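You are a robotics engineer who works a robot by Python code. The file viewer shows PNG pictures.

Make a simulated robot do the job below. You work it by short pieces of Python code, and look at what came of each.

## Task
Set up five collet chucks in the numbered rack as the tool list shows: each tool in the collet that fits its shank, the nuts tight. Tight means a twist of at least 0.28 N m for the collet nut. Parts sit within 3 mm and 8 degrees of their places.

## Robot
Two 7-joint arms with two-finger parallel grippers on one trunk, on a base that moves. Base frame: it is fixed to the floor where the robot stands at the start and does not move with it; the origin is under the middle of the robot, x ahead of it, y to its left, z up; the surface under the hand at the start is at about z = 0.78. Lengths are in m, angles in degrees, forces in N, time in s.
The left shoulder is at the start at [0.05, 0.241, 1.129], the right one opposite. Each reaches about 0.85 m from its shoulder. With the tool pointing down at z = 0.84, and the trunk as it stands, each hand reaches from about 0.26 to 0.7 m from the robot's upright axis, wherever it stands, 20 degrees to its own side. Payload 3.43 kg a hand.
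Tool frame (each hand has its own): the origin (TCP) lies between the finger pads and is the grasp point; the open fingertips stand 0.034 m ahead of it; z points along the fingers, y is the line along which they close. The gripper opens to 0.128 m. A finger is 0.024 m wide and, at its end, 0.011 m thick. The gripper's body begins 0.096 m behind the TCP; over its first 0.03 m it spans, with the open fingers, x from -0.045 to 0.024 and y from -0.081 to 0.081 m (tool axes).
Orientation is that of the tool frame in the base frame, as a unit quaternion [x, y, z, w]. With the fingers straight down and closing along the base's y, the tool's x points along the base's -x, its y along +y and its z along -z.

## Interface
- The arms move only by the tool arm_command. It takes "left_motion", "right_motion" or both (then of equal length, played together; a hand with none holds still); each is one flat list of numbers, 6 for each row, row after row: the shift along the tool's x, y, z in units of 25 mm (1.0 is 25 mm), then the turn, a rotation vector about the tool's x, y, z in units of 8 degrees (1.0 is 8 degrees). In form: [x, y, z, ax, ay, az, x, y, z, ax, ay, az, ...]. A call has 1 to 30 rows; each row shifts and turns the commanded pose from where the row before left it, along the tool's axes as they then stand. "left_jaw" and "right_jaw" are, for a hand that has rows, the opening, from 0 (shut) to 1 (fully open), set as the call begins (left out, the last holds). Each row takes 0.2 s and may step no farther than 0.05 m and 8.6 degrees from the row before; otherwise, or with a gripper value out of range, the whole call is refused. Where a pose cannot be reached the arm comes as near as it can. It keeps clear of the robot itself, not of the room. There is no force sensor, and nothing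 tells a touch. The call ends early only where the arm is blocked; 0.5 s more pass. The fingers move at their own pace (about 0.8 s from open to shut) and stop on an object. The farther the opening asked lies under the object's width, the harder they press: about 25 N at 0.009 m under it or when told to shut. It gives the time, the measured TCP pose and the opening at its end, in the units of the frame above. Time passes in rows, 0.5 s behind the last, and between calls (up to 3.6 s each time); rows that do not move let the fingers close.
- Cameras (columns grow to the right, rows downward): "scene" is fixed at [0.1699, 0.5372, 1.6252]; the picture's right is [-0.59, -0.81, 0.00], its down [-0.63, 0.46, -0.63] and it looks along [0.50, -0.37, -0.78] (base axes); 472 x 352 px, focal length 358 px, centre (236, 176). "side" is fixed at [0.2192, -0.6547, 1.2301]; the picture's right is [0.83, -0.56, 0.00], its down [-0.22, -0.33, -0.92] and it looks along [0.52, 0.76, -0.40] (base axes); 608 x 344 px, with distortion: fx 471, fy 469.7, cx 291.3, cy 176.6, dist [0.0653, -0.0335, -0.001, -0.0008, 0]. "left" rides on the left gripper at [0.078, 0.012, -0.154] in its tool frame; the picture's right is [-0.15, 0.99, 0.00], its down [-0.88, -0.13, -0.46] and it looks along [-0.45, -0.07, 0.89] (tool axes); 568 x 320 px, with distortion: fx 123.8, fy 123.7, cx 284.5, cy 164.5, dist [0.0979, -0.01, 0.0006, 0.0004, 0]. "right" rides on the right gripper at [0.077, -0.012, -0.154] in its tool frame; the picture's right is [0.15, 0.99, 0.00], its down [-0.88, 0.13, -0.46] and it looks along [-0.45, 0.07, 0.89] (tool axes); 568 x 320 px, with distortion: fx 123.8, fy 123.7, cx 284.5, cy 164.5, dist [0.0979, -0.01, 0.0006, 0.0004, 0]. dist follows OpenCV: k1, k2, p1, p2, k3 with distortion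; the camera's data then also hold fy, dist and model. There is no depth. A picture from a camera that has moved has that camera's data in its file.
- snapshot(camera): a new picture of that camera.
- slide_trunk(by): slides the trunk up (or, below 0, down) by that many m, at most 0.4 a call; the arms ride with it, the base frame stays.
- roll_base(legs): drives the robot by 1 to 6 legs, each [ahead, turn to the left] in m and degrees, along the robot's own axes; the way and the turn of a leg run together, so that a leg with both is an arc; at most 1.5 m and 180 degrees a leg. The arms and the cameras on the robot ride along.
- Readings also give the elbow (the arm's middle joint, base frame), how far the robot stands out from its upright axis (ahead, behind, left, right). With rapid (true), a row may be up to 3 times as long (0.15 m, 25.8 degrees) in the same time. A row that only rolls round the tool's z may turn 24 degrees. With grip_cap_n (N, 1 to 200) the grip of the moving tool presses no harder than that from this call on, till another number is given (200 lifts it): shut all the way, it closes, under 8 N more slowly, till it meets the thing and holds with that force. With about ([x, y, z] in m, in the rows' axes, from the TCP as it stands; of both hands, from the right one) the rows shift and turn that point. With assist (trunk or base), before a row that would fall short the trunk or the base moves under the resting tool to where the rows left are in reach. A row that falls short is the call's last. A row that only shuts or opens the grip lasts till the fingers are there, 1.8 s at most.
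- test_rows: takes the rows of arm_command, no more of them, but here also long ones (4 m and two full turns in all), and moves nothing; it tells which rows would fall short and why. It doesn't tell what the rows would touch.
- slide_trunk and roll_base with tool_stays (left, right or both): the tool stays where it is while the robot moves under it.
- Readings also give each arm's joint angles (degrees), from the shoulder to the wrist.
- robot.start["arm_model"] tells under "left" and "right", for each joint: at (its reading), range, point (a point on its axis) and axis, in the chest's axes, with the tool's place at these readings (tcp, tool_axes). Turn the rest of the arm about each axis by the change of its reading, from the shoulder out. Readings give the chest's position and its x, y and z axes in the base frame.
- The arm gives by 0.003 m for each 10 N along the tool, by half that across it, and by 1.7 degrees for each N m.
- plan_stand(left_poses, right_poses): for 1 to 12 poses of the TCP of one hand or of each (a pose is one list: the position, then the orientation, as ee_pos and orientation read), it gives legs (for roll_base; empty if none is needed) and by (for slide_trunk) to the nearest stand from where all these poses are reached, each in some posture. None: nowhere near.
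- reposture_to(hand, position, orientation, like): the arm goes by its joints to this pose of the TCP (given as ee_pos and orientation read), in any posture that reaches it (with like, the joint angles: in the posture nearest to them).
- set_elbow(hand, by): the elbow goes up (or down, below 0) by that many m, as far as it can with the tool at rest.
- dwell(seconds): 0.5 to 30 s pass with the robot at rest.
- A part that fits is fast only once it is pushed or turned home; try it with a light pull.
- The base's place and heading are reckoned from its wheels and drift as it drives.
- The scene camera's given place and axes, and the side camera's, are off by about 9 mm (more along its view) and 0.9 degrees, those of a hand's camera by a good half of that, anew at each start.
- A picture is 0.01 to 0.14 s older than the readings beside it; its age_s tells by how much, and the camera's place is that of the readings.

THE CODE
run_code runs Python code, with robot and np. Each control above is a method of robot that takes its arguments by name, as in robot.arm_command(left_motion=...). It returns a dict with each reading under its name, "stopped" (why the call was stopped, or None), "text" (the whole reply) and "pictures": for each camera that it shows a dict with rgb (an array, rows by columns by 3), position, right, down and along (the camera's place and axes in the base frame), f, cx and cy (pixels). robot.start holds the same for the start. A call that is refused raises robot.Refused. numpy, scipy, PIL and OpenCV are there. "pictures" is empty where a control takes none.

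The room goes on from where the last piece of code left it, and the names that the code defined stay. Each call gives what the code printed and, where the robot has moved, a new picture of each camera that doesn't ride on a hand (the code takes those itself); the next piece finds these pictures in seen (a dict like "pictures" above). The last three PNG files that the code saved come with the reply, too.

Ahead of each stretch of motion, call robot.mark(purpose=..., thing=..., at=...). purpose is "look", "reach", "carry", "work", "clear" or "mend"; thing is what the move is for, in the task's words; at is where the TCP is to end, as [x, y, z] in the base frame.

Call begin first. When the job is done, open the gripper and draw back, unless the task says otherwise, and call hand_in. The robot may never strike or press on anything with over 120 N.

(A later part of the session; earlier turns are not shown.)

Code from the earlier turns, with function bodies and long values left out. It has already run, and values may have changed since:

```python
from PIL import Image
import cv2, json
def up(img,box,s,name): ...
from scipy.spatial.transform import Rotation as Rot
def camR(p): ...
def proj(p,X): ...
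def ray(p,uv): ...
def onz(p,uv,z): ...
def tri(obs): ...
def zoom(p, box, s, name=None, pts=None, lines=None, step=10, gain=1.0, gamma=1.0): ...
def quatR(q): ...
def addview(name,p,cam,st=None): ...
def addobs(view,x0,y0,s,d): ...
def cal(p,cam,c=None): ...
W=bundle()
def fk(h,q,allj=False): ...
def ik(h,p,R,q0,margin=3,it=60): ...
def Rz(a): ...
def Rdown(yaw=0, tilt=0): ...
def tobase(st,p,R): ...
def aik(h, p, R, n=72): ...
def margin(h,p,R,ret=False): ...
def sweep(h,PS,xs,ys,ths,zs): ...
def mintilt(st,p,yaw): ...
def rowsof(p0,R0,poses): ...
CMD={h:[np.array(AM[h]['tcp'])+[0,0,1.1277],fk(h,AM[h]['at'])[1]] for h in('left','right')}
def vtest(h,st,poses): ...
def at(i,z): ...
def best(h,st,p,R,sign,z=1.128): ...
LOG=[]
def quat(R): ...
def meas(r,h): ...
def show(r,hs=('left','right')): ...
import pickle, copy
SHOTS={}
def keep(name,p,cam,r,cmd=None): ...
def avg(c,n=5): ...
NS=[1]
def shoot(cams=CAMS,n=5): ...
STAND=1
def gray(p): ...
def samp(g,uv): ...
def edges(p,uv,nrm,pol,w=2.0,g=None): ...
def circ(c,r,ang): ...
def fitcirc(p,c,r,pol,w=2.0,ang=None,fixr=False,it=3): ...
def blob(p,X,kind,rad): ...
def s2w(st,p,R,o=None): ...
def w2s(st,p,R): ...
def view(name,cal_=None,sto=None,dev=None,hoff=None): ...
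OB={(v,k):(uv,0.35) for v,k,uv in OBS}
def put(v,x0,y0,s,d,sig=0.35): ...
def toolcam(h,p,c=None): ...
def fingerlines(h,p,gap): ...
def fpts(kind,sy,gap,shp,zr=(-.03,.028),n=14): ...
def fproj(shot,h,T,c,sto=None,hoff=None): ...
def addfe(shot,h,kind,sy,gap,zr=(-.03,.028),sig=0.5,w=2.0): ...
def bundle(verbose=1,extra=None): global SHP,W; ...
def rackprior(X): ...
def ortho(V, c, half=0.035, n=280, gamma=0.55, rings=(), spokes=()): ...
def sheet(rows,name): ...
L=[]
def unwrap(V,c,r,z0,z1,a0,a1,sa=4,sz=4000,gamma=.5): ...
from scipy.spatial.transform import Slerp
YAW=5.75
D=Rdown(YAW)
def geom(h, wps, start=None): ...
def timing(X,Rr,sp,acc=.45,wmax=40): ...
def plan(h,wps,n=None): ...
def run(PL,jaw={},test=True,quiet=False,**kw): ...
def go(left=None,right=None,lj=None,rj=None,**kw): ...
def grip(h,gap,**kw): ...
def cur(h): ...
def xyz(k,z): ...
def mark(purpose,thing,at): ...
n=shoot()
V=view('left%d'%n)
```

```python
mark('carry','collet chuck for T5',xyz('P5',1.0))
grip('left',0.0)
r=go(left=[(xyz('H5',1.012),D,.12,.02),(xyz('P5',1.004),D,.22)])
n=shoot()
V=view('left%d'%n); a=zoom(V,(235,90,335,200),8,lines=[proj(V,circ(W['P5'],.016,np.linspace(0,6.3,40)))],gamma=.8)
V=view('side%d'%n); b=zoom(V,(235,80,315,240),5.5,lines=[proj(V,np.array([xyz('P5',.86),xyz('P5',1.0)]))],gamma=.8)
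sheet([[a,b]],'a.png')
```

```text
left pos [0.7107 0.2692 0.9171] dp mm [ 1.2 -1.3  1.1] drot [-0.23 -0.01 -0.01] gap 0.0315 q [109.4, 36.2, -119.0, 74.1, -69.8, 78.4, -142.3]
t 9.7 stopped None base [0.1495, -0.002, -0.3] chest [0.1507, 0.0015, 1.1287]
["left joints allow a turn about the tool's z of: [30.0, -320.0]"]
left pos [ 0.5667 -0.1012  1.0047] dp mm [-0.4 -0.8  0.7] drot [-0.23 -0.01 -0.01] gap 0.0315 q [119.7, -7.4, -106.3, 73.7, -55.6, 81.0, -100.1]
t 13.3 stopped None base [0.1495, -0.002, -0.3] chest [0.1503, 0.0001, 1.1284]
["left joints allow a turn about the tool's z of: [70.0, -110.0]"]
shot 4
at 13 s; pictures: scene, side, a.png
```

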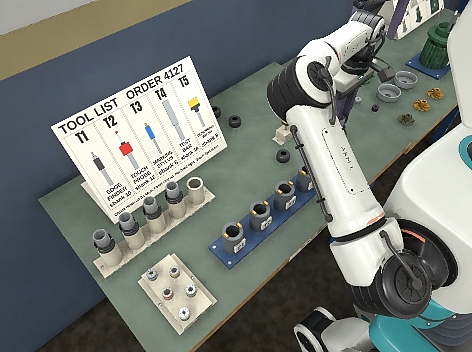

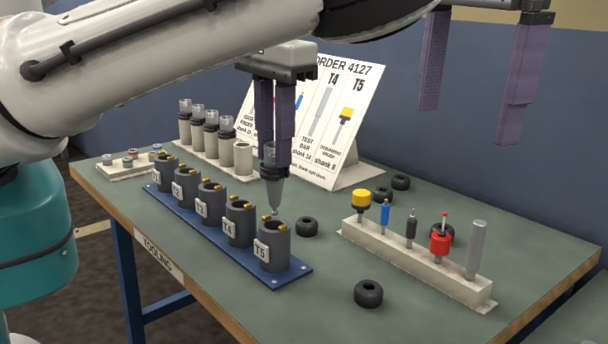

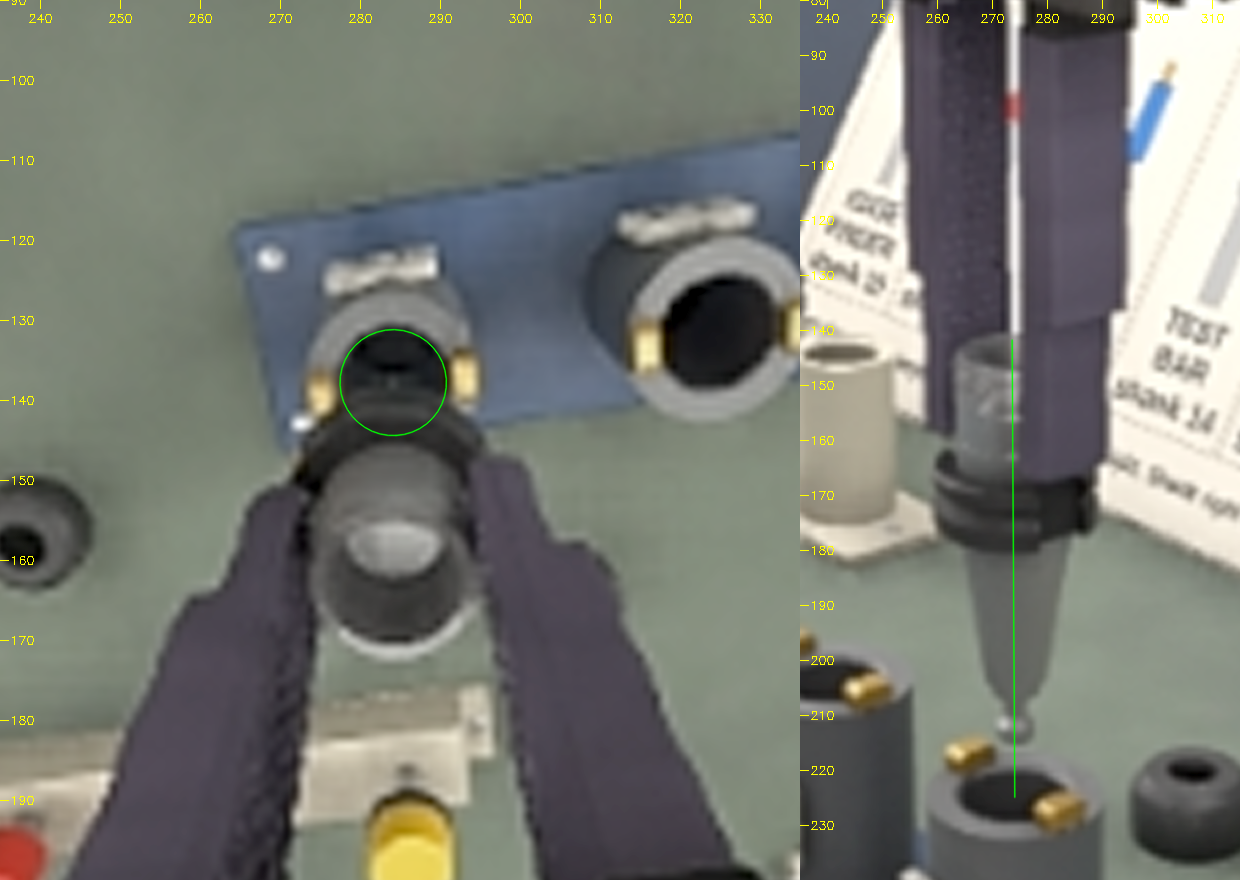

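```python
mark('carry','collet chuck for T5',xyz('P5',.916))
r=go(left=[(xyz('P5',.94),D,.1,0),(xyz('P5',.916),D,.035)])
n=shoot()
V=view('left%d'%n); a=zoom(V,(235,90,335,200),8,lines=[proj(V,circ(W['P5'],.025,np.linspace(0,6.3,40)))],gamma=.7)
V=view('side%d'%n); b=zoom(V,(245,170,305,250),11,gamma=.6)
sheet([[a,b]],'a.png')
```

```text
left pos [ 0.5676 -0.102   0.9182] dp mm [ 0.5 -1.6  2.2] drot [-0.23 -0.01 -0.01] gap 0.0315 q [112.0, -8.5, -111.7, 77.2, -61.9, 72.3, -97.0]
t 15.2 stopped None base [0.1495, -0.002, -0.3] chest [0.15, 0.0003, 1.1286]
["left joints allow a turn about the tool's z of: [80.0, -100.0]"]
shot 5
at 15 s; pictures: scene, side, a.png
```

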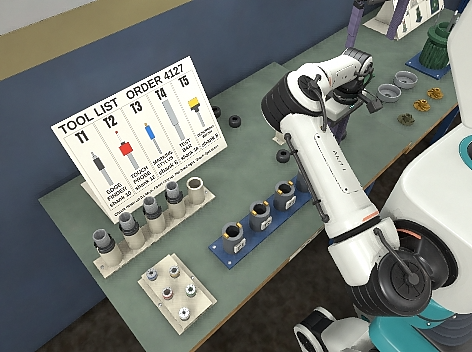

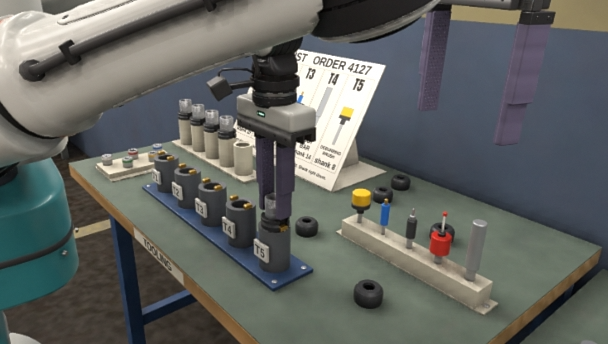

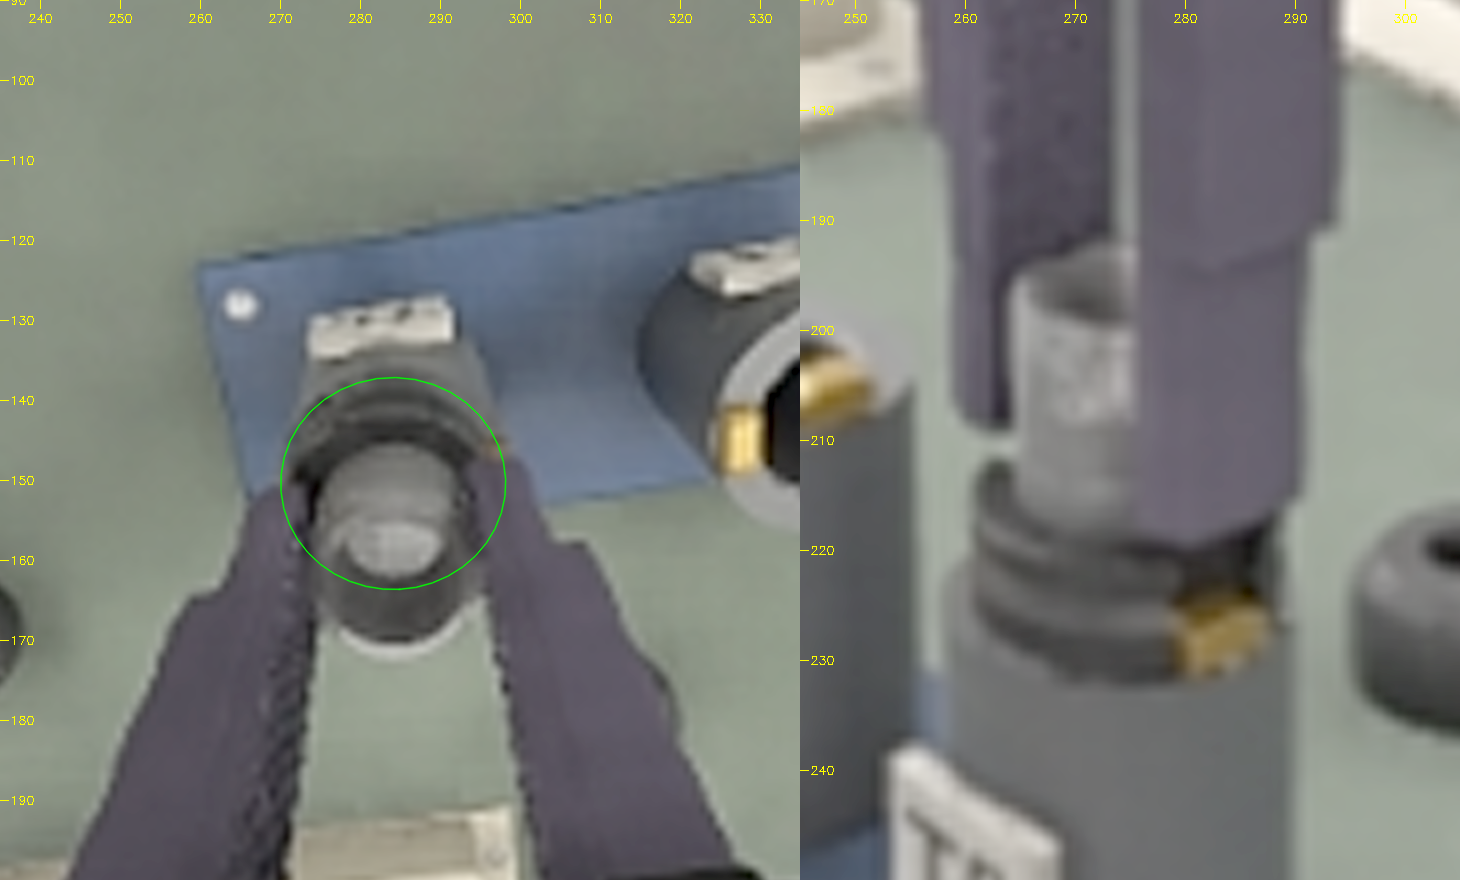

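```python
def holder(i,frm,Rg=D):
    H='H%d'%i; Pk='P%d'%i
    mark('clear','collet chuck for T%d'%(i+1),xyz(frm,.965)); grip('left',.05,quiet=True)
    mark('reach','collet chuck for T%d'%i,xyz(H,.916))
    go(left=[(xyz(frm,.975),cur('left')[1],.15,.025),(xyz(H,.975),Rg,.22,.025),(xyz(H,.916),Rg,.1)])
    n=shoot(['left']); V=view('left%d'%n); c,r_,q=fitcirc(V,W[H],.0125,1); print('seen off',np.round((c-W[H])*1000,1),r_,q)
    assert np.linalg.norm(c-W[H])<.0025
    mark('carry','collet chuck for T%d'%i,xyz(Pk,.916)); r=grip('left',0,quiet=True); print(r['left_finger_gap']); assert .029<r['left_finger_gap']<.034
    go(left=[(xyz(H,1.016),Rg,.14,.02),(xyz(Pk,1.016),Rg,.22,.02),(xyz(Pk,.94),Rg,.11,0),(xyz(Pk,.9155),Rg,.04)])
    n=shoot(); V=view('side%d'%n); u=proj(V,W[Pk]).round().astype(int)
    return zoom(V,(u[0]-25,u[1]-45,u[0]+25,u[1]+20),11,gamma=.6)
a=holder(4,'P5')
assert meas(LOG[-1],'left')[0][2]<.9205
b=holder(3,'P4'); sheet([[a,b]],'a.png')
```

```text
left pos [0.7035 0.3354 0.916 ] dp mm [ 0.9 -2.3  0. ] drot [-0.23 -0.01 -0.01] gap 0.0501 q [110.7, 43.5, -121.2, 73.9, -70.6, 78.8, -149.7]
t 19.8 stopped None base [0.1495, -0.002, -0.3] chest [0.15, 0.0002, 1.1289]
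["left joints allow a turn about the tool's z of: [20.0, -330.0]"]
shot 6
seen off [1.2 0.8 0. ] 0.012623044114613955 0.7833333333333333
0.0315
left pos [ 0.5571 -0.0065  0.9182] dp mm [-0.3 -0.7  2.7] drot [-0.23 -0.01 -0.01] gap 0.0313 q [116.9, 7.6, -115.8, 97.1, -64.1, 67.1, -96.1]
t 25.1 stopped None base [0.1495, -0.002, -0.3] chest [0.1496, 0.0001, 1.1296]
["left joints allow a turn about the tool's z of: [80.0, -200.0]"]
shot 7
left pos [0.6967 0.4043 0.9148] dp mm [ 1.2 -1.7 -1.2] drot [-0.23 -0.01 -0.01] gap 0.0508 q [109.7, 49.8, -119.9, 70.0, -72.9, 81.0, -158.5]
t 29.7 stopped None base [0.1495, -0.002, -0.3] chest [0.1499, 0.0, 1.1294]
["left joints allow a turn about the tool's z of: [10.0, -330.0]"]
shot 8
seen off [ 1.2 -0.   0. ] 0.012537779283592307 0.9
0.0315
left pos [0.5478 0.0886 0.9174] dp mm [ 0.1 -0.3  1.9] drot [-0.23 -0.01 -0.01] gap 0.0315 q [117.5, 25.5, -116.9, 110.7, -70.6, 69.0, -98.3]
t 35.2 stopped None base [0.1495, -0.002, -0.3] chest [0.15, 0.0001, 1.1293]
["left joints allow a turn about the tool's z of: [70.0, -290.0]"]
shot 9
at 35 s; pictures: scene, side, a.png
```

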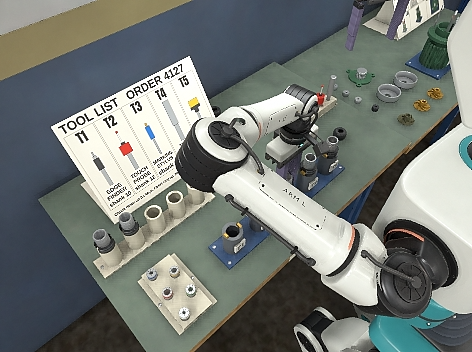

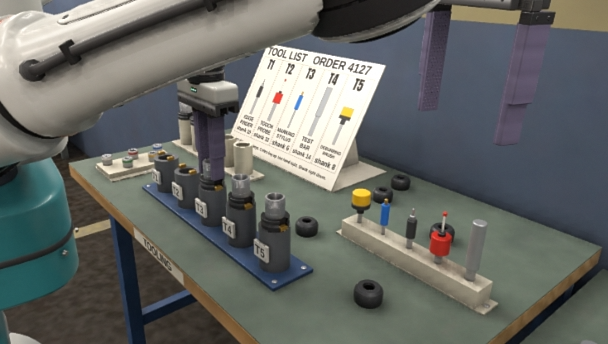

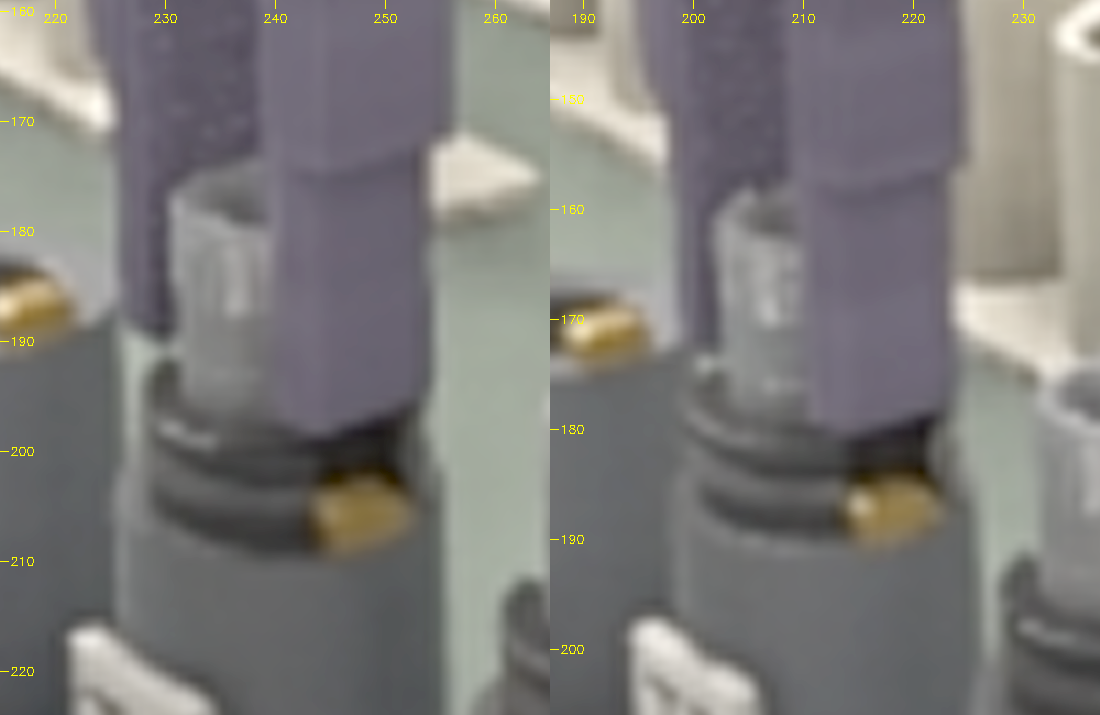

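```python
a=holder(2,'P3',Rdown(22))
assert meas(LOG[-1],'left')[0][2]<.9205
b=holder(1,'P2',Rdown(33)); sheet([[a,b]],'a.png')
V=view('left%d'%NS[0]); zoom(V,(130,60,460,230),4.3,'b.png',gamma=.8)
```

```text
left pos [0.6912 0.4717 0.9162] dp mm [ 2.5 -1.6  0.2] drot [-0.11 -0.02 -0.21] gap 0.0504 q [109.3, 53.4, -120.3, 62.4, -72.9, 82.7, -153.2]
t 39.8 stopped None base [0.1495, -0.002, -0.3] chest [0.1505, 0.0002, 1.1296]
["left joints allow a turn about the tool's z of: [20.0, -330.0]"]
shot 10
seen off [0.1 0.5 0. ] 0.012621466871279038 0.8166666666666667
0.0307
left pos [0.5391 0.1832 0.9173] dp mm [ 1.1 -0.3  1.8] drot [-0.02  0.11 -0.43] gap 0.0307 q [118.6, 44.1, -118.8, 119.0, -75.6, 73.5, -90.5]
t 45.0 stopped None base [0.1495, -0.002, -0.3] chest [0.1509, 0.0005, 1.1304]
["left joints allow a turn about the tool's z of: [80.0, -270.0]"]
shot 11
left pos [0.6833 0.5406 0.9152] dp mm [ 2.   0.4 -0.8] drot [-0.25  0.04 -0.11] gap 0.0508 q [107.4, 54.6, -120.6, 50.6, -71.7, 84.2, -154.4]
t 49.3 stopped None base [0.1495, -0.002, -0.3] chest [0.1505, 0.0002, 1.1282]
["left joints allow a turn about the tool's z of: [10.0, -330.0]"]
shot 12
seen off [1.2 0.1 0. ] 0.012617245592957292 0.8833333333333333
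0.0315
left pos [0.5299 0.2771 0.9184] dp mm [ 1.6 -1.1  2.9] drot [-0.11 -0.03 -0.11] gap 0.0315 q [123.1, 61.8, -124.0, 121.8, -79.2, 78.8, -92.5]
t 54.3 stopped None base [0.1495, -0.002, -0.3] chest [0.1507, 0.0015, 1.1292]
["left joints allow a turn about the tool's z of: [80.0, -260.0]"]
shot 13
at 54 s; pictures: scene, side, a.png, b.png
```

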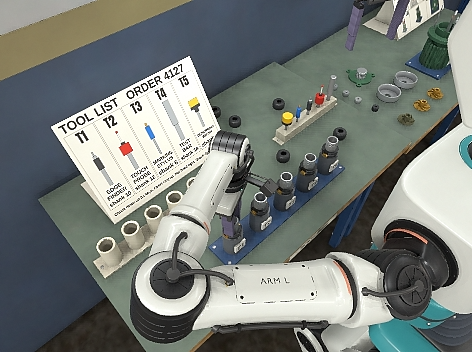

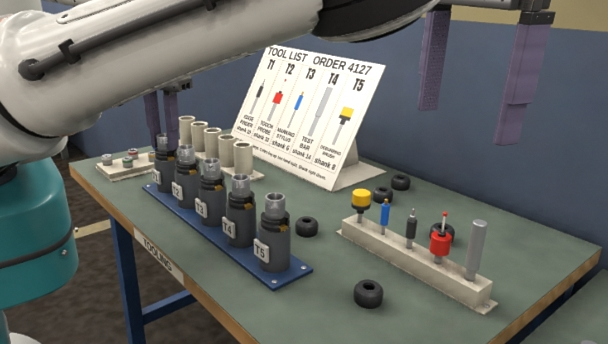

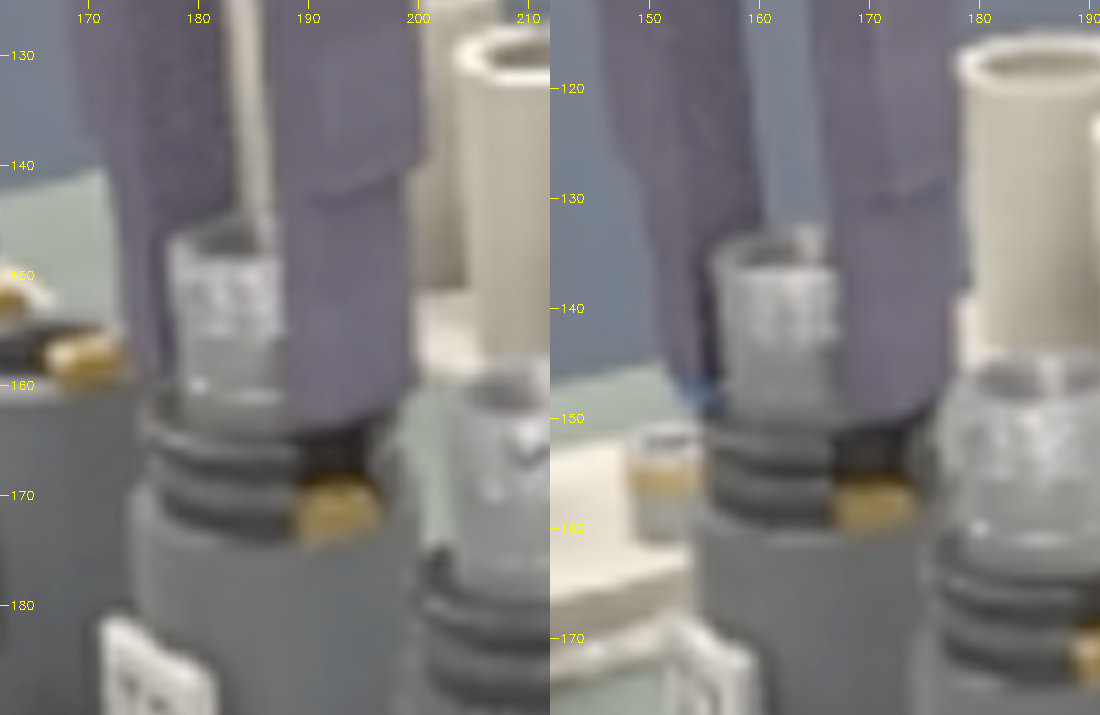

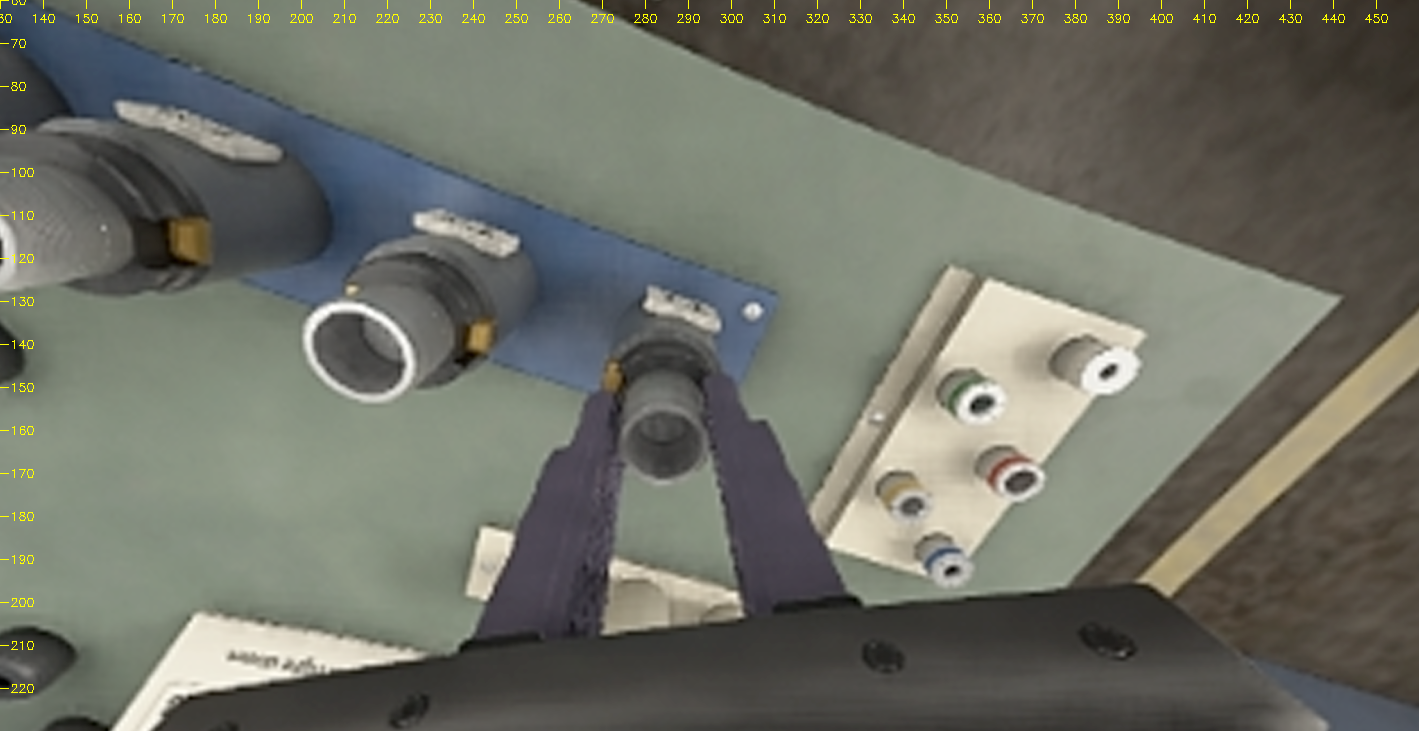

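```python
CK=['Cw','Cb','Cg','Cy','Cr']
for v in ['left13','left1','left2','left8','left10','left12','left11','scene0']:
    V=view(v); s=v+': '
    for k,r0 in zip(CK,[.003,.004,.005,.006,.007]):
        u=proj(V,W[k])
        if not(8<u[0]<V['rgb'].shape[1]-8 and 8<u[1]<V['rgb'].shape[0]-8): continue
        c,r_,q=fitcirc(V,W[k],.005,1,w=2.0)
        if q>.7:
            s+='%s d=%.1f off %s q%.2f | '%(k,2000*r_,np.round((c-W[k])[:2]*1000,1),q)
            if v!='scene0' and abs(r_-r0)<.001: OB[(v,k)]=(proj(V,c),.2)
    print(s)
for v,ks in dict(left3=[5,4,3],left6=[4,3,2],left8=[3,2,1],left10=[2,1],left12=[1],left2=[5,4,3,2],left1=[5,4,3]).items():
    V=view(v)
    for i in ks:
        c,r_,q=fitcirc(V,W['H%d'%i],.0125,1)
        if q>.7: OB[(v,'H%d'%i)]=(proj(V,c),.2)
for v in ['left1','left2','left3','left4','left5','left6','left7','left8','left9','left11','left13','right2','right3','scene0','scene1','side0']:
    V=view(v); s=v+': '
    for k in ['sNL','sNR','sFL','sFR']:
        u=blob(V,W[k],'w',.005)
        if u is not None and np.linalg.norm(u-proj(V,W[k]))<1.2:
            px=V['rgb'][int(round(u[1])),int(round(u[0]))]
            if px.min()>150: OB[(v,k)]=(u,.25); s+=k+' '
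    print(s)
for v in['left5','left7','left9','left11','left13']: SHOTS[v]['sig']=3
bundle(1,rackprior)
for k in CK+['P1','P5']: print(k,W[k])
V=view('side0'); L=[proj(V,xyz('Cg',z)+np.outer([.013,.02],V['right'])) for z in np.arange(.79,.821,.005)]
a=zoom(V,(95,140,165,180),12,lines=L,gamma=.8)
V=view('left13'); b=zoom(V,(325,130,405,200),8,gamma=1)
sheet([[a,b]],'a.png')
```

```text
left13: Cw d=7.1 off [-0.2 -2.2] q0.77 | Cg d=11.2 off [-0.6 -0.7] q0.82 | Cy d=12.1 off [-0.4 -1.4] q1.00 | Cr d=14.5 off [-0.1 -1.6] q0.90 | 
left1: Cw d=6.4 off [ 0.2 -0.9] q0.90 | Cb d=8.0 off [-0.5 -0.4] q1.00 | Cg d=10.2 off [-0.1 -0.4] q0.85 | Cy d=12.2 off [ 0.1 -0.5] q0.90 | Cr d=14.9 off [ 0.1 -0.2] q0.98 | 
left2: Cb d=8.8 off [0.  0.2] q0.80 | Cy d=13.4 off [ 0.1 -0.3] q0.98 | Cr d=15.5 off [ 0. -0.] q0.82 | 
left8: Cb d=9.6 off [-0.1  1.7] q0.87 | Cy d=13.9 off [0.  1.2] q0.82 | 
left10: Cb d=9.4 off [-0.6  0.8] q0.95 | Cy d=13.5 off [-0.4  0.6] q0.80 | Cr d=15.9 off [-0.6  0.6] q0.85 | 
left12: Cb d=9.8 off [-0.4  0.2] q0.97 | 
left11: Cw d=6.5 off [-1.8 -3.6] q0.87 | Cb d=7.9 off [-2.8 -2.7] q0.92 | Cg d=10.5 off [-2.4 -2.7] q0.82 | Cy d=12.8 off [-1.8 -2.1] q0.77 | Cr d=14.1 off [-1.6 -3.1] q0.82 | 
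scene0: Cw d=6.6 off [ 0.6 -0.2] q0.93 | Cb d=8.0 off [-0.7  0.6] q0.77 | Cg d=10.5 off [0.1 0.6] q0.73 | Cy d=12.4 off [-0.2  0. ] q0.83 | Cr d=14.5 off [0.2 0.5] q0.87 | 
left1: sNL sFL 
left2: sNL sFL sFR 
left3: sFL 
left4: sNL sNR sFR 
left5: sNR 
left6: 
left7: sNR 
left8: sFL 
left9: sNL sNR 
left11: sNL 
left13: sNL 
right2: sNL sNR sFL sFR 
right3: 
scene0: sNL sFL 
scene1: sNR sFL 
side0: sNL sNR sFR 
scene [ 1.5 -2.9 -1.2] [-0.16  0.42  0.89] +- [2.2 2.1 1.3] [0.12 0.13 0.09]
side [ 4.5  2.  -2.3] [-0.01 -0.31 -0.74] +- [1.2 1.1 1.5] [0.07 0.08 0.07]
left [-0.7 -1.3  2. ] [-0.    0.28  0.09] +- [0.3 0.4 0.9] [0.1  0.08 0.07]
right [ 3.  -2.1 -2. ] [-0.14  0.31  0.09] +- [0.4 0.5 0.8] [0.11 0.1  0.08]
stand 1 [-0.8089  0.1067] -0.06674967870718175
hoff [-0.3  0.2 -0.1] [0. 0. 0.] [ 0.3 -0.1  0.1] [ 0.01 -0.01  0.  ] shape [-0.2528  0.5348 -0.0202] fing [ 0.11 -0.01  0.13  0.14 -0.19  0.13  0.04 -0.15  0.02 -0.22  0.09 -0.04 -0.14  0.03  0.14 -0.21  0.06 -0.05 -0.01 -0.39  0.02  0.02 -0.13 -0.06  0.04 -0.33
  0.08  0.04 -0.05  0.03 -0.05 -0.09  0.04]
left6 3 rms 0.06 [-0.3 -0.4 -0.2] [-0.01  0.    0.02] []
left7 1 rms 0.04 [ 0.3 -0.5  0.3] [-0.05 -0.02  0.03] []
left8 6 rms 0.08 [-0.2 -0.3 -0.6] [-0.05 -0.03  0.05] []
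left9 2 rms 0.06 [0.3 0.5 1.3] [0.04 0.   0.12] []
left10 5 rms 0.08 [ 0.4 -0.2  0.1] [ 0.01  0.   -0.03] []
left11 6 rms 0.10 [1.1 0.5 0.8] [ 0.18 -0.   -0.16] []
left12 2 rms 0.12 [-0.1  0.5  0. ] [ 0. -0.  0.] []
left13 5 rms 0.08 [0.3 0.2 1. ] [ 0.12 -0.    0.05] []
Cw [0.4489 0.4726 0.8164]
Cb [0.576  0.4856 0.8164]
Cg [0.4852 0.4322 0.8164]
Cy [0.5486 0.4387 0.8163]
Cr [0.5125 0.479  0.8164]
P1 [0.5279 0.2783 0.8601]
P5 [ 0.566  -0.1007  0.8601]
at 54 s; pictures: a.png
```

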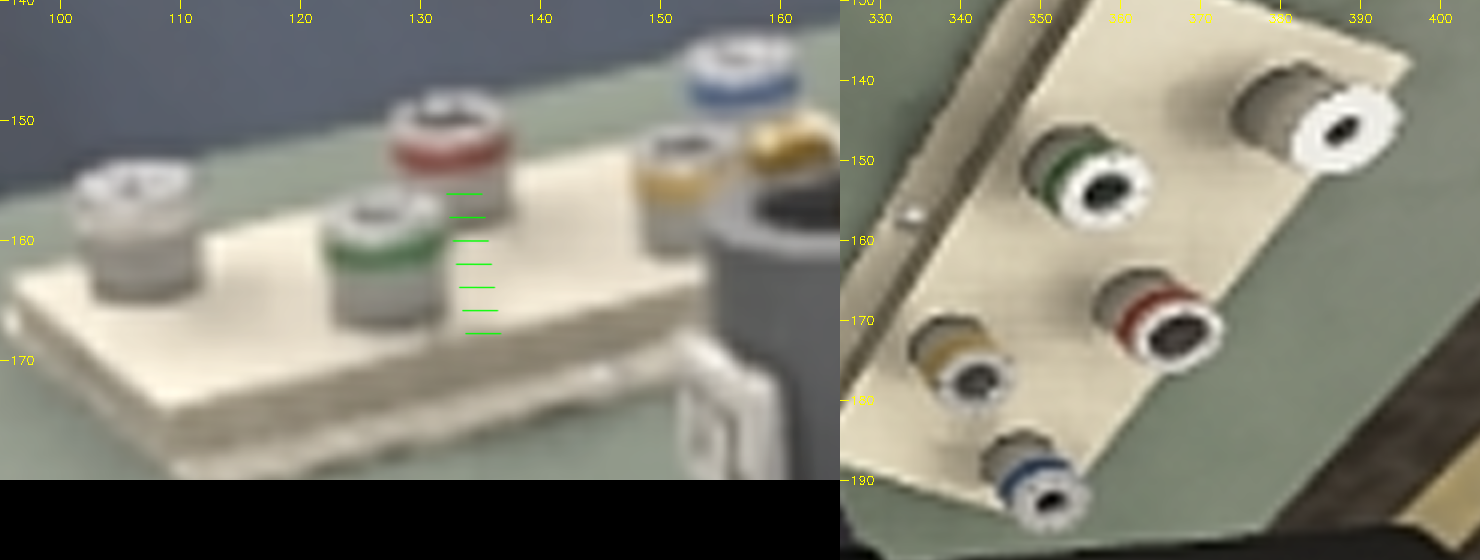

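```python
RC=Rdown(33); ZG=.8384
seq=[]
for k,i in(('Cg',1),('Cy',2),('Cw',3)):
    seq+=[(xyz('P%d'%max(i-1,1),.97),RC),(xyz(k,.96),RC),(xyz(k,ZG),RC),(xyz(k,.98),RC),(xyz('P%d'%i,.99),RC)]
print(robot.test_rows(left_motion=rowsof(*CMD['left'],[w2s(STAND,*s) for s in seq]))['text'])
mark('clear','collet chuck for T1',xyz('P1',.965)); grip('left',.044,quiet=True)
mark('reach','10 mm collet',xyz('Cg',ZG))
go(left=[(xyz('P1',.972),RC,.15,.025),(xyz('Cg',.95),RC,.22,.05),(xyz('Cg',.87),RC,.15,0),(xyz('Cg',ZG),RC,.08)],lj=.040)
n=shoot(); V=view('left%d'%n); c,r_,q=fitcirc(V,W['Cg'],.005,1); print('seen off',np.round((c-W['Cg'])*1000,1),r_,q)
zoom(V,(220,100,360,210),9,'a.png',lines=[proj(V,circ(W[k],.012,np.linspace(0,6.3,40))) for k in CK])
```

```text
every row is in reach
left pos [0.4876 0.4323 0.8383] dp mm [ 2.1 -0.2 -0.1] drot [-0.11 -0.03 -0.07] gap 0.0405 q [118.0, 90.9, -128.8, 117.8, -95.4, 80.7, -119.5]
t 58.1 stopped None base [0.1495, -0.002, -0.3] chest [0.1514, 0.0012, 1.1309]
["left joints allow a turn about the tool's z of: [50.0, -290.0]"]
shot 14
seen off [-0.9  0.3  0. ] 0.0051020470908935255 0.7333333333333333
at 58 s; pictures: scene, side, a.png
```

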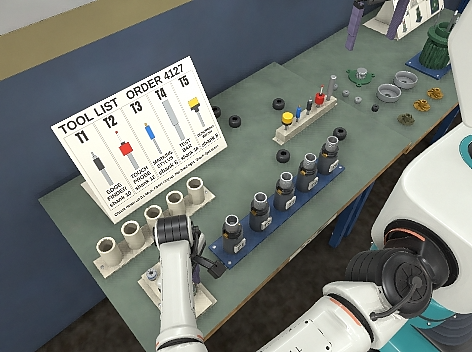

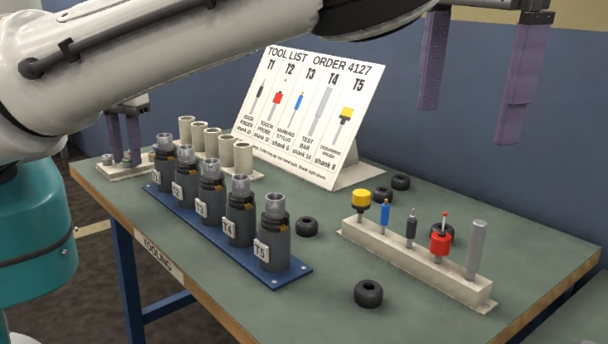

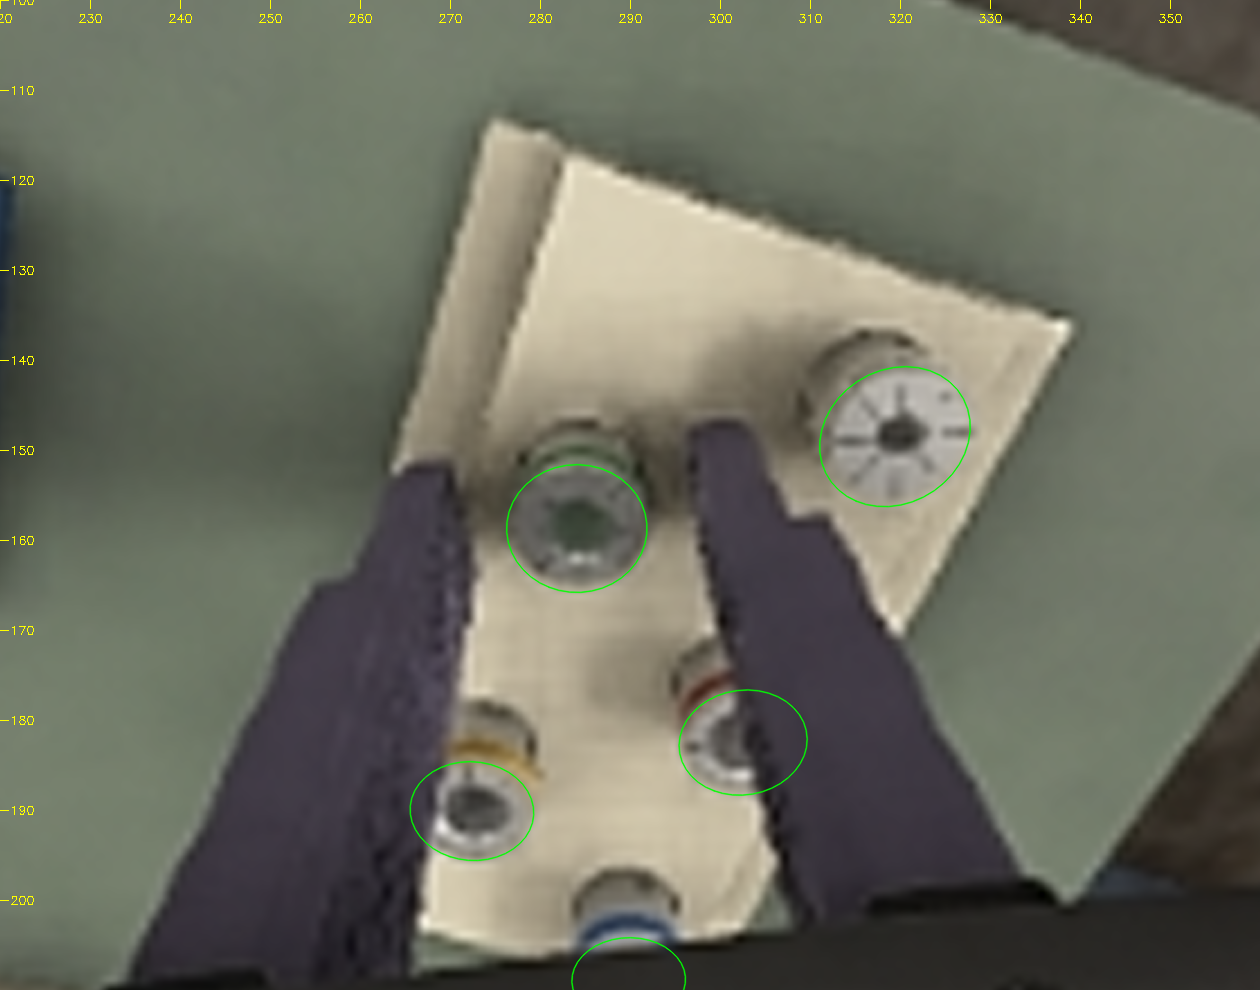

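```python
mark('carry','10 mm collet',xyz('P1',.946))
r=grip('left',0,quiet=True); print(r['left_finger_gap'])
go(left=[(xyz('Cg',.99),RC,.18,.07),(xyz('P1',.99),RC,.2,.015),(xyz('P1',.973),RC,.08)])
n=shoot()
def peek(n,Pk,h,z=.91,name='a.png',up=45):
    ims=[]
    V=view(h+str(n)); ims.append(zoom(V,(255,115,315,190),9,gamma=.75,lines=[proj(V,circ(xyz(Pk,z),.016,np.linspace(0,6.3,40)))]))
    for c in('side','scene'):
        V=view(c+str(n)); u=proj(V,xyz(Pk,z)).round().astype(int); k=1 if c=='side' else .75
        ims.append(zoom(V,(u[0]-int(20*k),u[1]-int(up*k),u[0]+int(20*k),u[1]+int(22*k)),10/k,gamma=.75,lines=[proj(V,np.array([xyz(Pk,z+.06),xyz(Pk,z+.09)])),proj(V,np.array([xyz(Pk,z-.02),xyz(Pk,z-.04)]))]))
    sheet([ims],name)
peek(n,'P1','left')
```

```text
0.0226
left pos [0.5298 0.2782 0.9725] dp mm [ 1.4 -0.4 -0.5] drot [-0.11 -0.03 -0.07] gap 0.0226 q [118.5, 63.7, -107.7, 120.0, -75.3, 90.9, -92.5]
t 61.5 stopped None base [0.1495, -0.002, -0.3] chest [0.1515, 0.0013, 1.1309]
["left joints allow a turn about the tool's z of: [80.0, -270.0]"]
shot 15
at 62 s; pictures: scene, side, a.png
```

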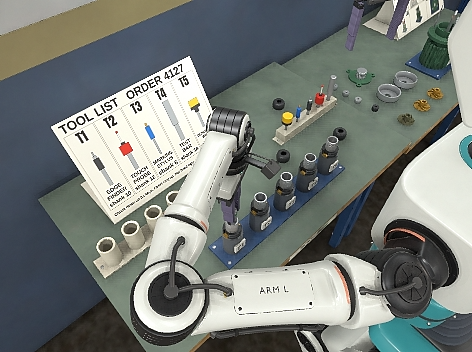

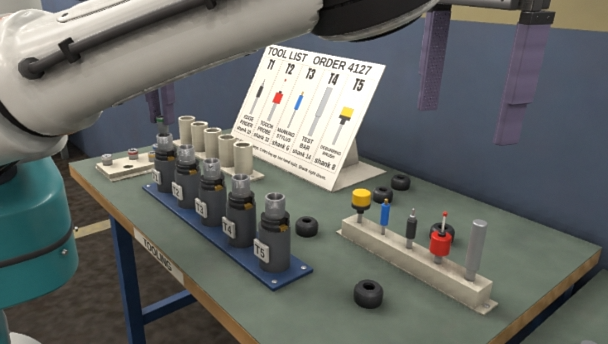

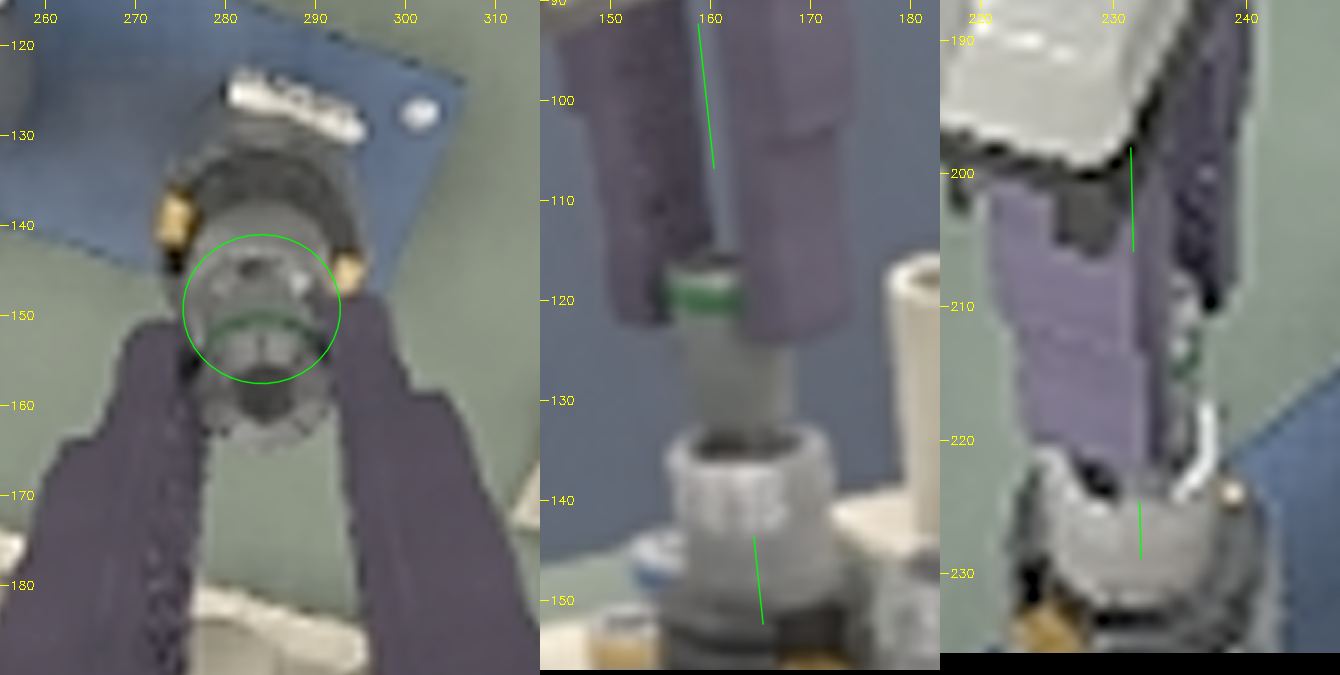

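```python
go(left=[(xyz('P1',.9458),RC,.05)])
n=shoot(); peek(n,'P1','left','a.png')
mark('clear','10 mm collet',xyz('P1',.98)); grip('left',.04,quiet=True)
n=shoot(); peek(n,'P1','left','b.png')
```

```text
left pos [0.5296 0.2789 0.9456] dp mm [ 1.2  0.3 -0.2] drot [-0.11 -0.03 -0.07] gap 0.0226 q [118.2, 63.9, -111.8, 121.0, -77.6, 87.1, -92.4]
t 62.8 stopped None base [0.1495, -0.002, -0.3] chest [0.1502, 0.0005, 1.1277]
["left joints allow a turn about the tool's z of: [80.0, -270.0]"]
shot 16
Traceback (most recent call last):
  File "code27", line 3, in <module>
    n=shoot(); peek(n,'P1','left','a.png')
               ~~~~^^^^^^^^^^^^^^^^^^^^^^^
  File "code26", line 8, in peek
    V=view(h+str(n)); ims.append(zoom(V,(255,115,315,190),9,gamma=.75,lines=[proj(V,circ(xyz(Pk,z),.016,np.linspace(0,6.3,40)))]))
                                                                                         ~~~^^^^^^
  File "code19", line 53, in xyz
    def xyz(k,z): return np.r_[(W[k] if isinstance(k,str) else k)[:2],z]
                         ~~~~~^^^^^^^^^^^^^^^^^^^^^^^^^^^^^^^^^^^^^^^^^^
ValueError: special directives must be the first entry.
at 63 s; pictures: scene, side
```

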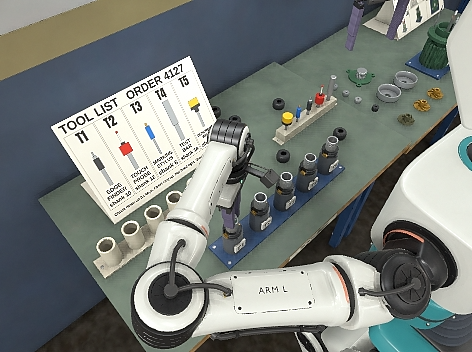

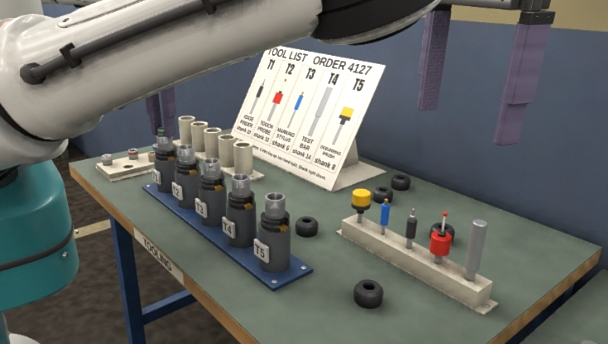

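```python
peek(n,'P1','left',name='a.png')
mark('clear','10 mm collet',xyz('P1',.98)); grip('left',.04,quiet=True)
n=shoot(); peek(n,'P1','left',name='b.png')
```

```text
shot 17
at 64 s; pictures: scene, side, a.png, b.png
```

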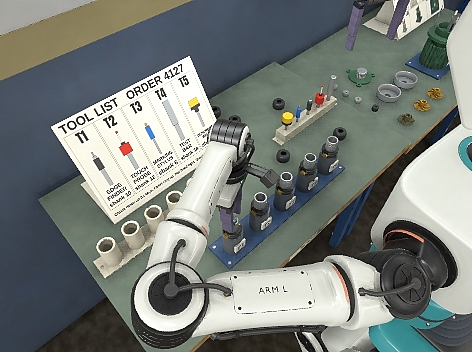

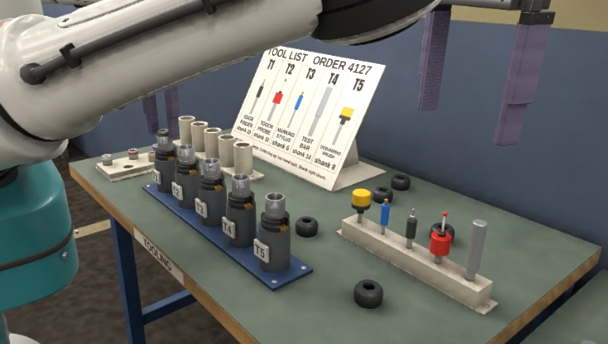

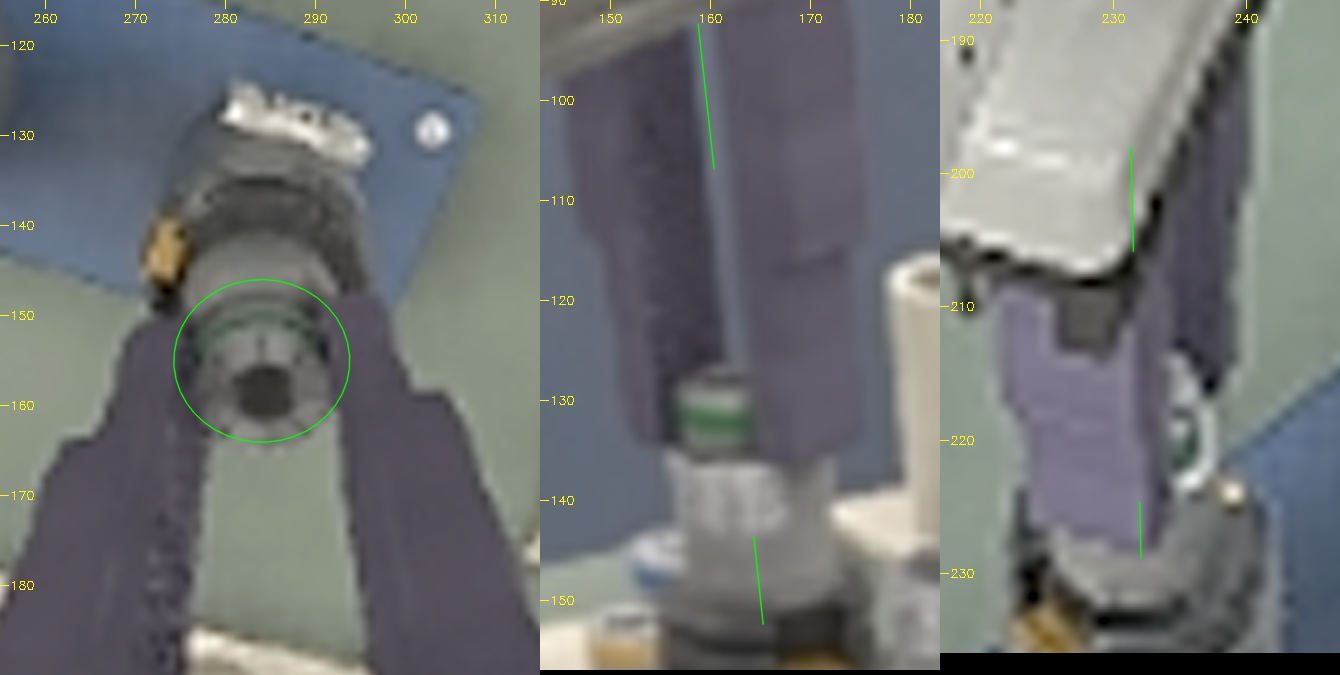

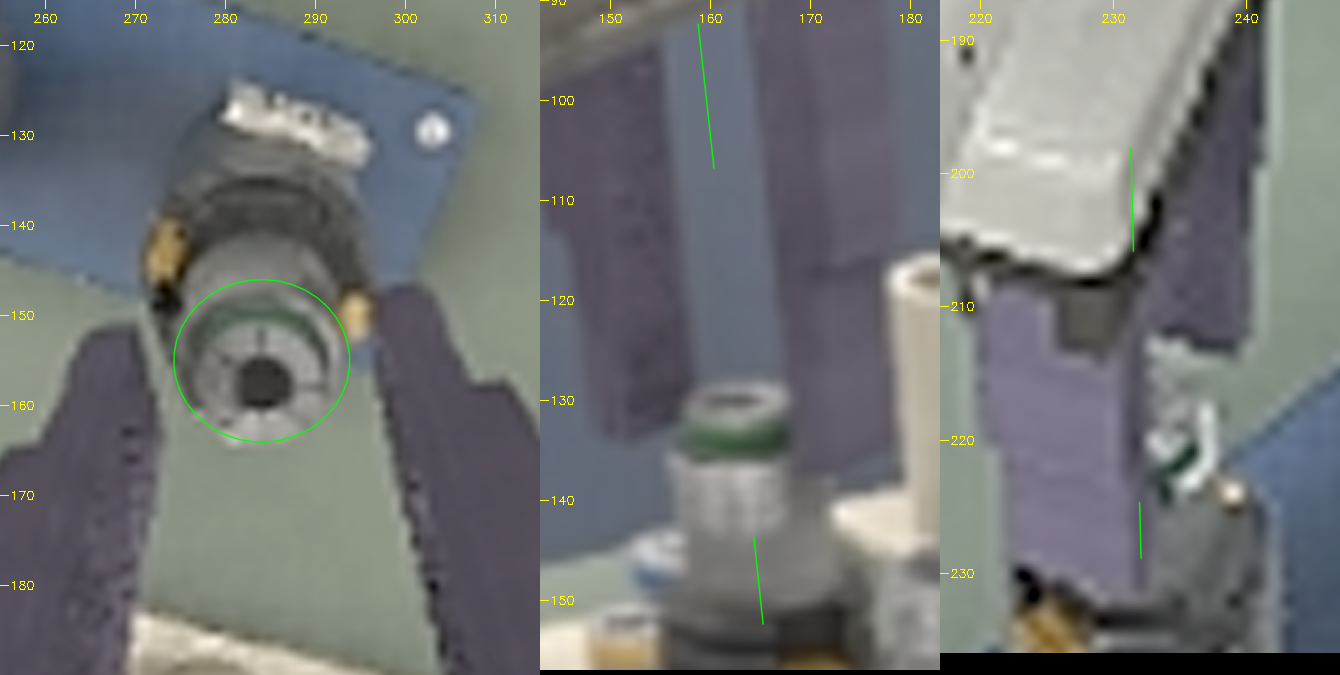

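```python
SZ=dict(Cw=6,Cb=8,Cg=10,Cy=12,Cr=14)
def collet(k,i,frm):
    Pk='P%d'%i; th='%d mm collet'%SZ[k]; zg=.8392
    mark('reach',th,xyz(k,zg))
    go(left=[(xyz(frm,.985),RC,.15,.025),(xyz(k,.975),RC,.22,.06),(xyz(k,.87),RC,.17,0),(xyz(k,zg),RC,.08)],lj=.040)
    n=shoot(['left']); V=view('left%d'%n); c,r_,q=fitcirc(V,W[k],SZ[k]/2000,1); print('seen off',np.round((c-W[k])*1000,1),'bore',round(r_*2000,1),q)
    assert np.linalg.norm(c-W[k])<.003
    mark('carry',th,xyz(Pk,.9455)); r=grip('left',0,quiet=True); print(r['left_finger_gap']); assert .02<r['left_finger_gap']<.028
    go(left=[(xyz(k,1.005),RC,.18,.05),(xyz(Pk,1.0),RC,.22,.018),(xyz(Pk,.97),RC,.1,0),(xyz(Pk,.9455),RC,.05)])
    assert meas(LOG[-1],'left')[0][2]<.949
    mark('clear',th,xyz(Pk,.985)); grip('left',.04,quiet=True)
    n=shoot(); return n
n=collet('Cy',2,'P1'); peek(n,'P2','left',name='a.png')
n=collet('Cw',3,'P2'); peek(n,'P3','left',name='b.png')
```

```text
left pos [0.5496 0.4373 0.8381] dp mm [ 0.7 -1.7 -1.1] drot [-0.14  0.08 -0.18] gap 0.0395 q [106.0, 79.1, -118.6, 104.5, -90.2, 76.8, -122.4]
t 66.1 stopped None base [0.1495, -0.002, -0.3] chest [0.1509, 0.0011, 1.1314]
["left joints allow a turn about the tool's z of: [50.0, -290.0]"]
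shot 18
seen off [-1.   0.9  0. ] bore 13.1 0.6666666666666666
0.0226
left pos [0.5391 0.1829 0.9461] dp mm [ 1.1 -1.   0.6] drot [-0.03  0.11 -0.18] gap 0.0226 q [115.2, 46.4, -108.8, 118.4, -74.9, 81.9, -78.9]
t 70.4 stopped None base [0.1495, -0.002, -0.3] chest [0.1512, 0.0004, 1.1282]
["left joints allow a turn about the tool's z of: [90.0, -260.0]"]
shot 19
left pos [0.4514 0.472  0.8387] dp mm [ 2.3 -0.9 -0.5] drot [ 0.    0.   -0.18] gap 0.0396 q [117.5, 102.8, -124.1, 118.9, -98.6, 86.5, -128.8]
t 74.8 stopped None base [0.1495, -0.002, -0.3] chest [0.1518, 0.0003, 1.1306]
["left joints allow a turn about the tool's z of: [40.0, -300.0]"]
shot 20
seen off [-1.   0.2  0. ] bore 7.4 0.7333333333333333
0.0227
left pos [0.5466 0.0877 0.9453] dp mm [-1.1 -1.5 -0.2] drot [ 0.    0.   -0.18] gap 0.0227 q [112.9, 28.5, -106.4, 110.1, -72.6, 78.8, -70.0]
t 79.8 stopped None base [0.1495, -0.002, -0.3] chest [0.1518, 0.0004, 1.1301]
["left joints allow a turn about the tool's z of: [100.0, -270.0]"]
shot 21
at 81 s; pictures: scene, side, a.png, b.png
```

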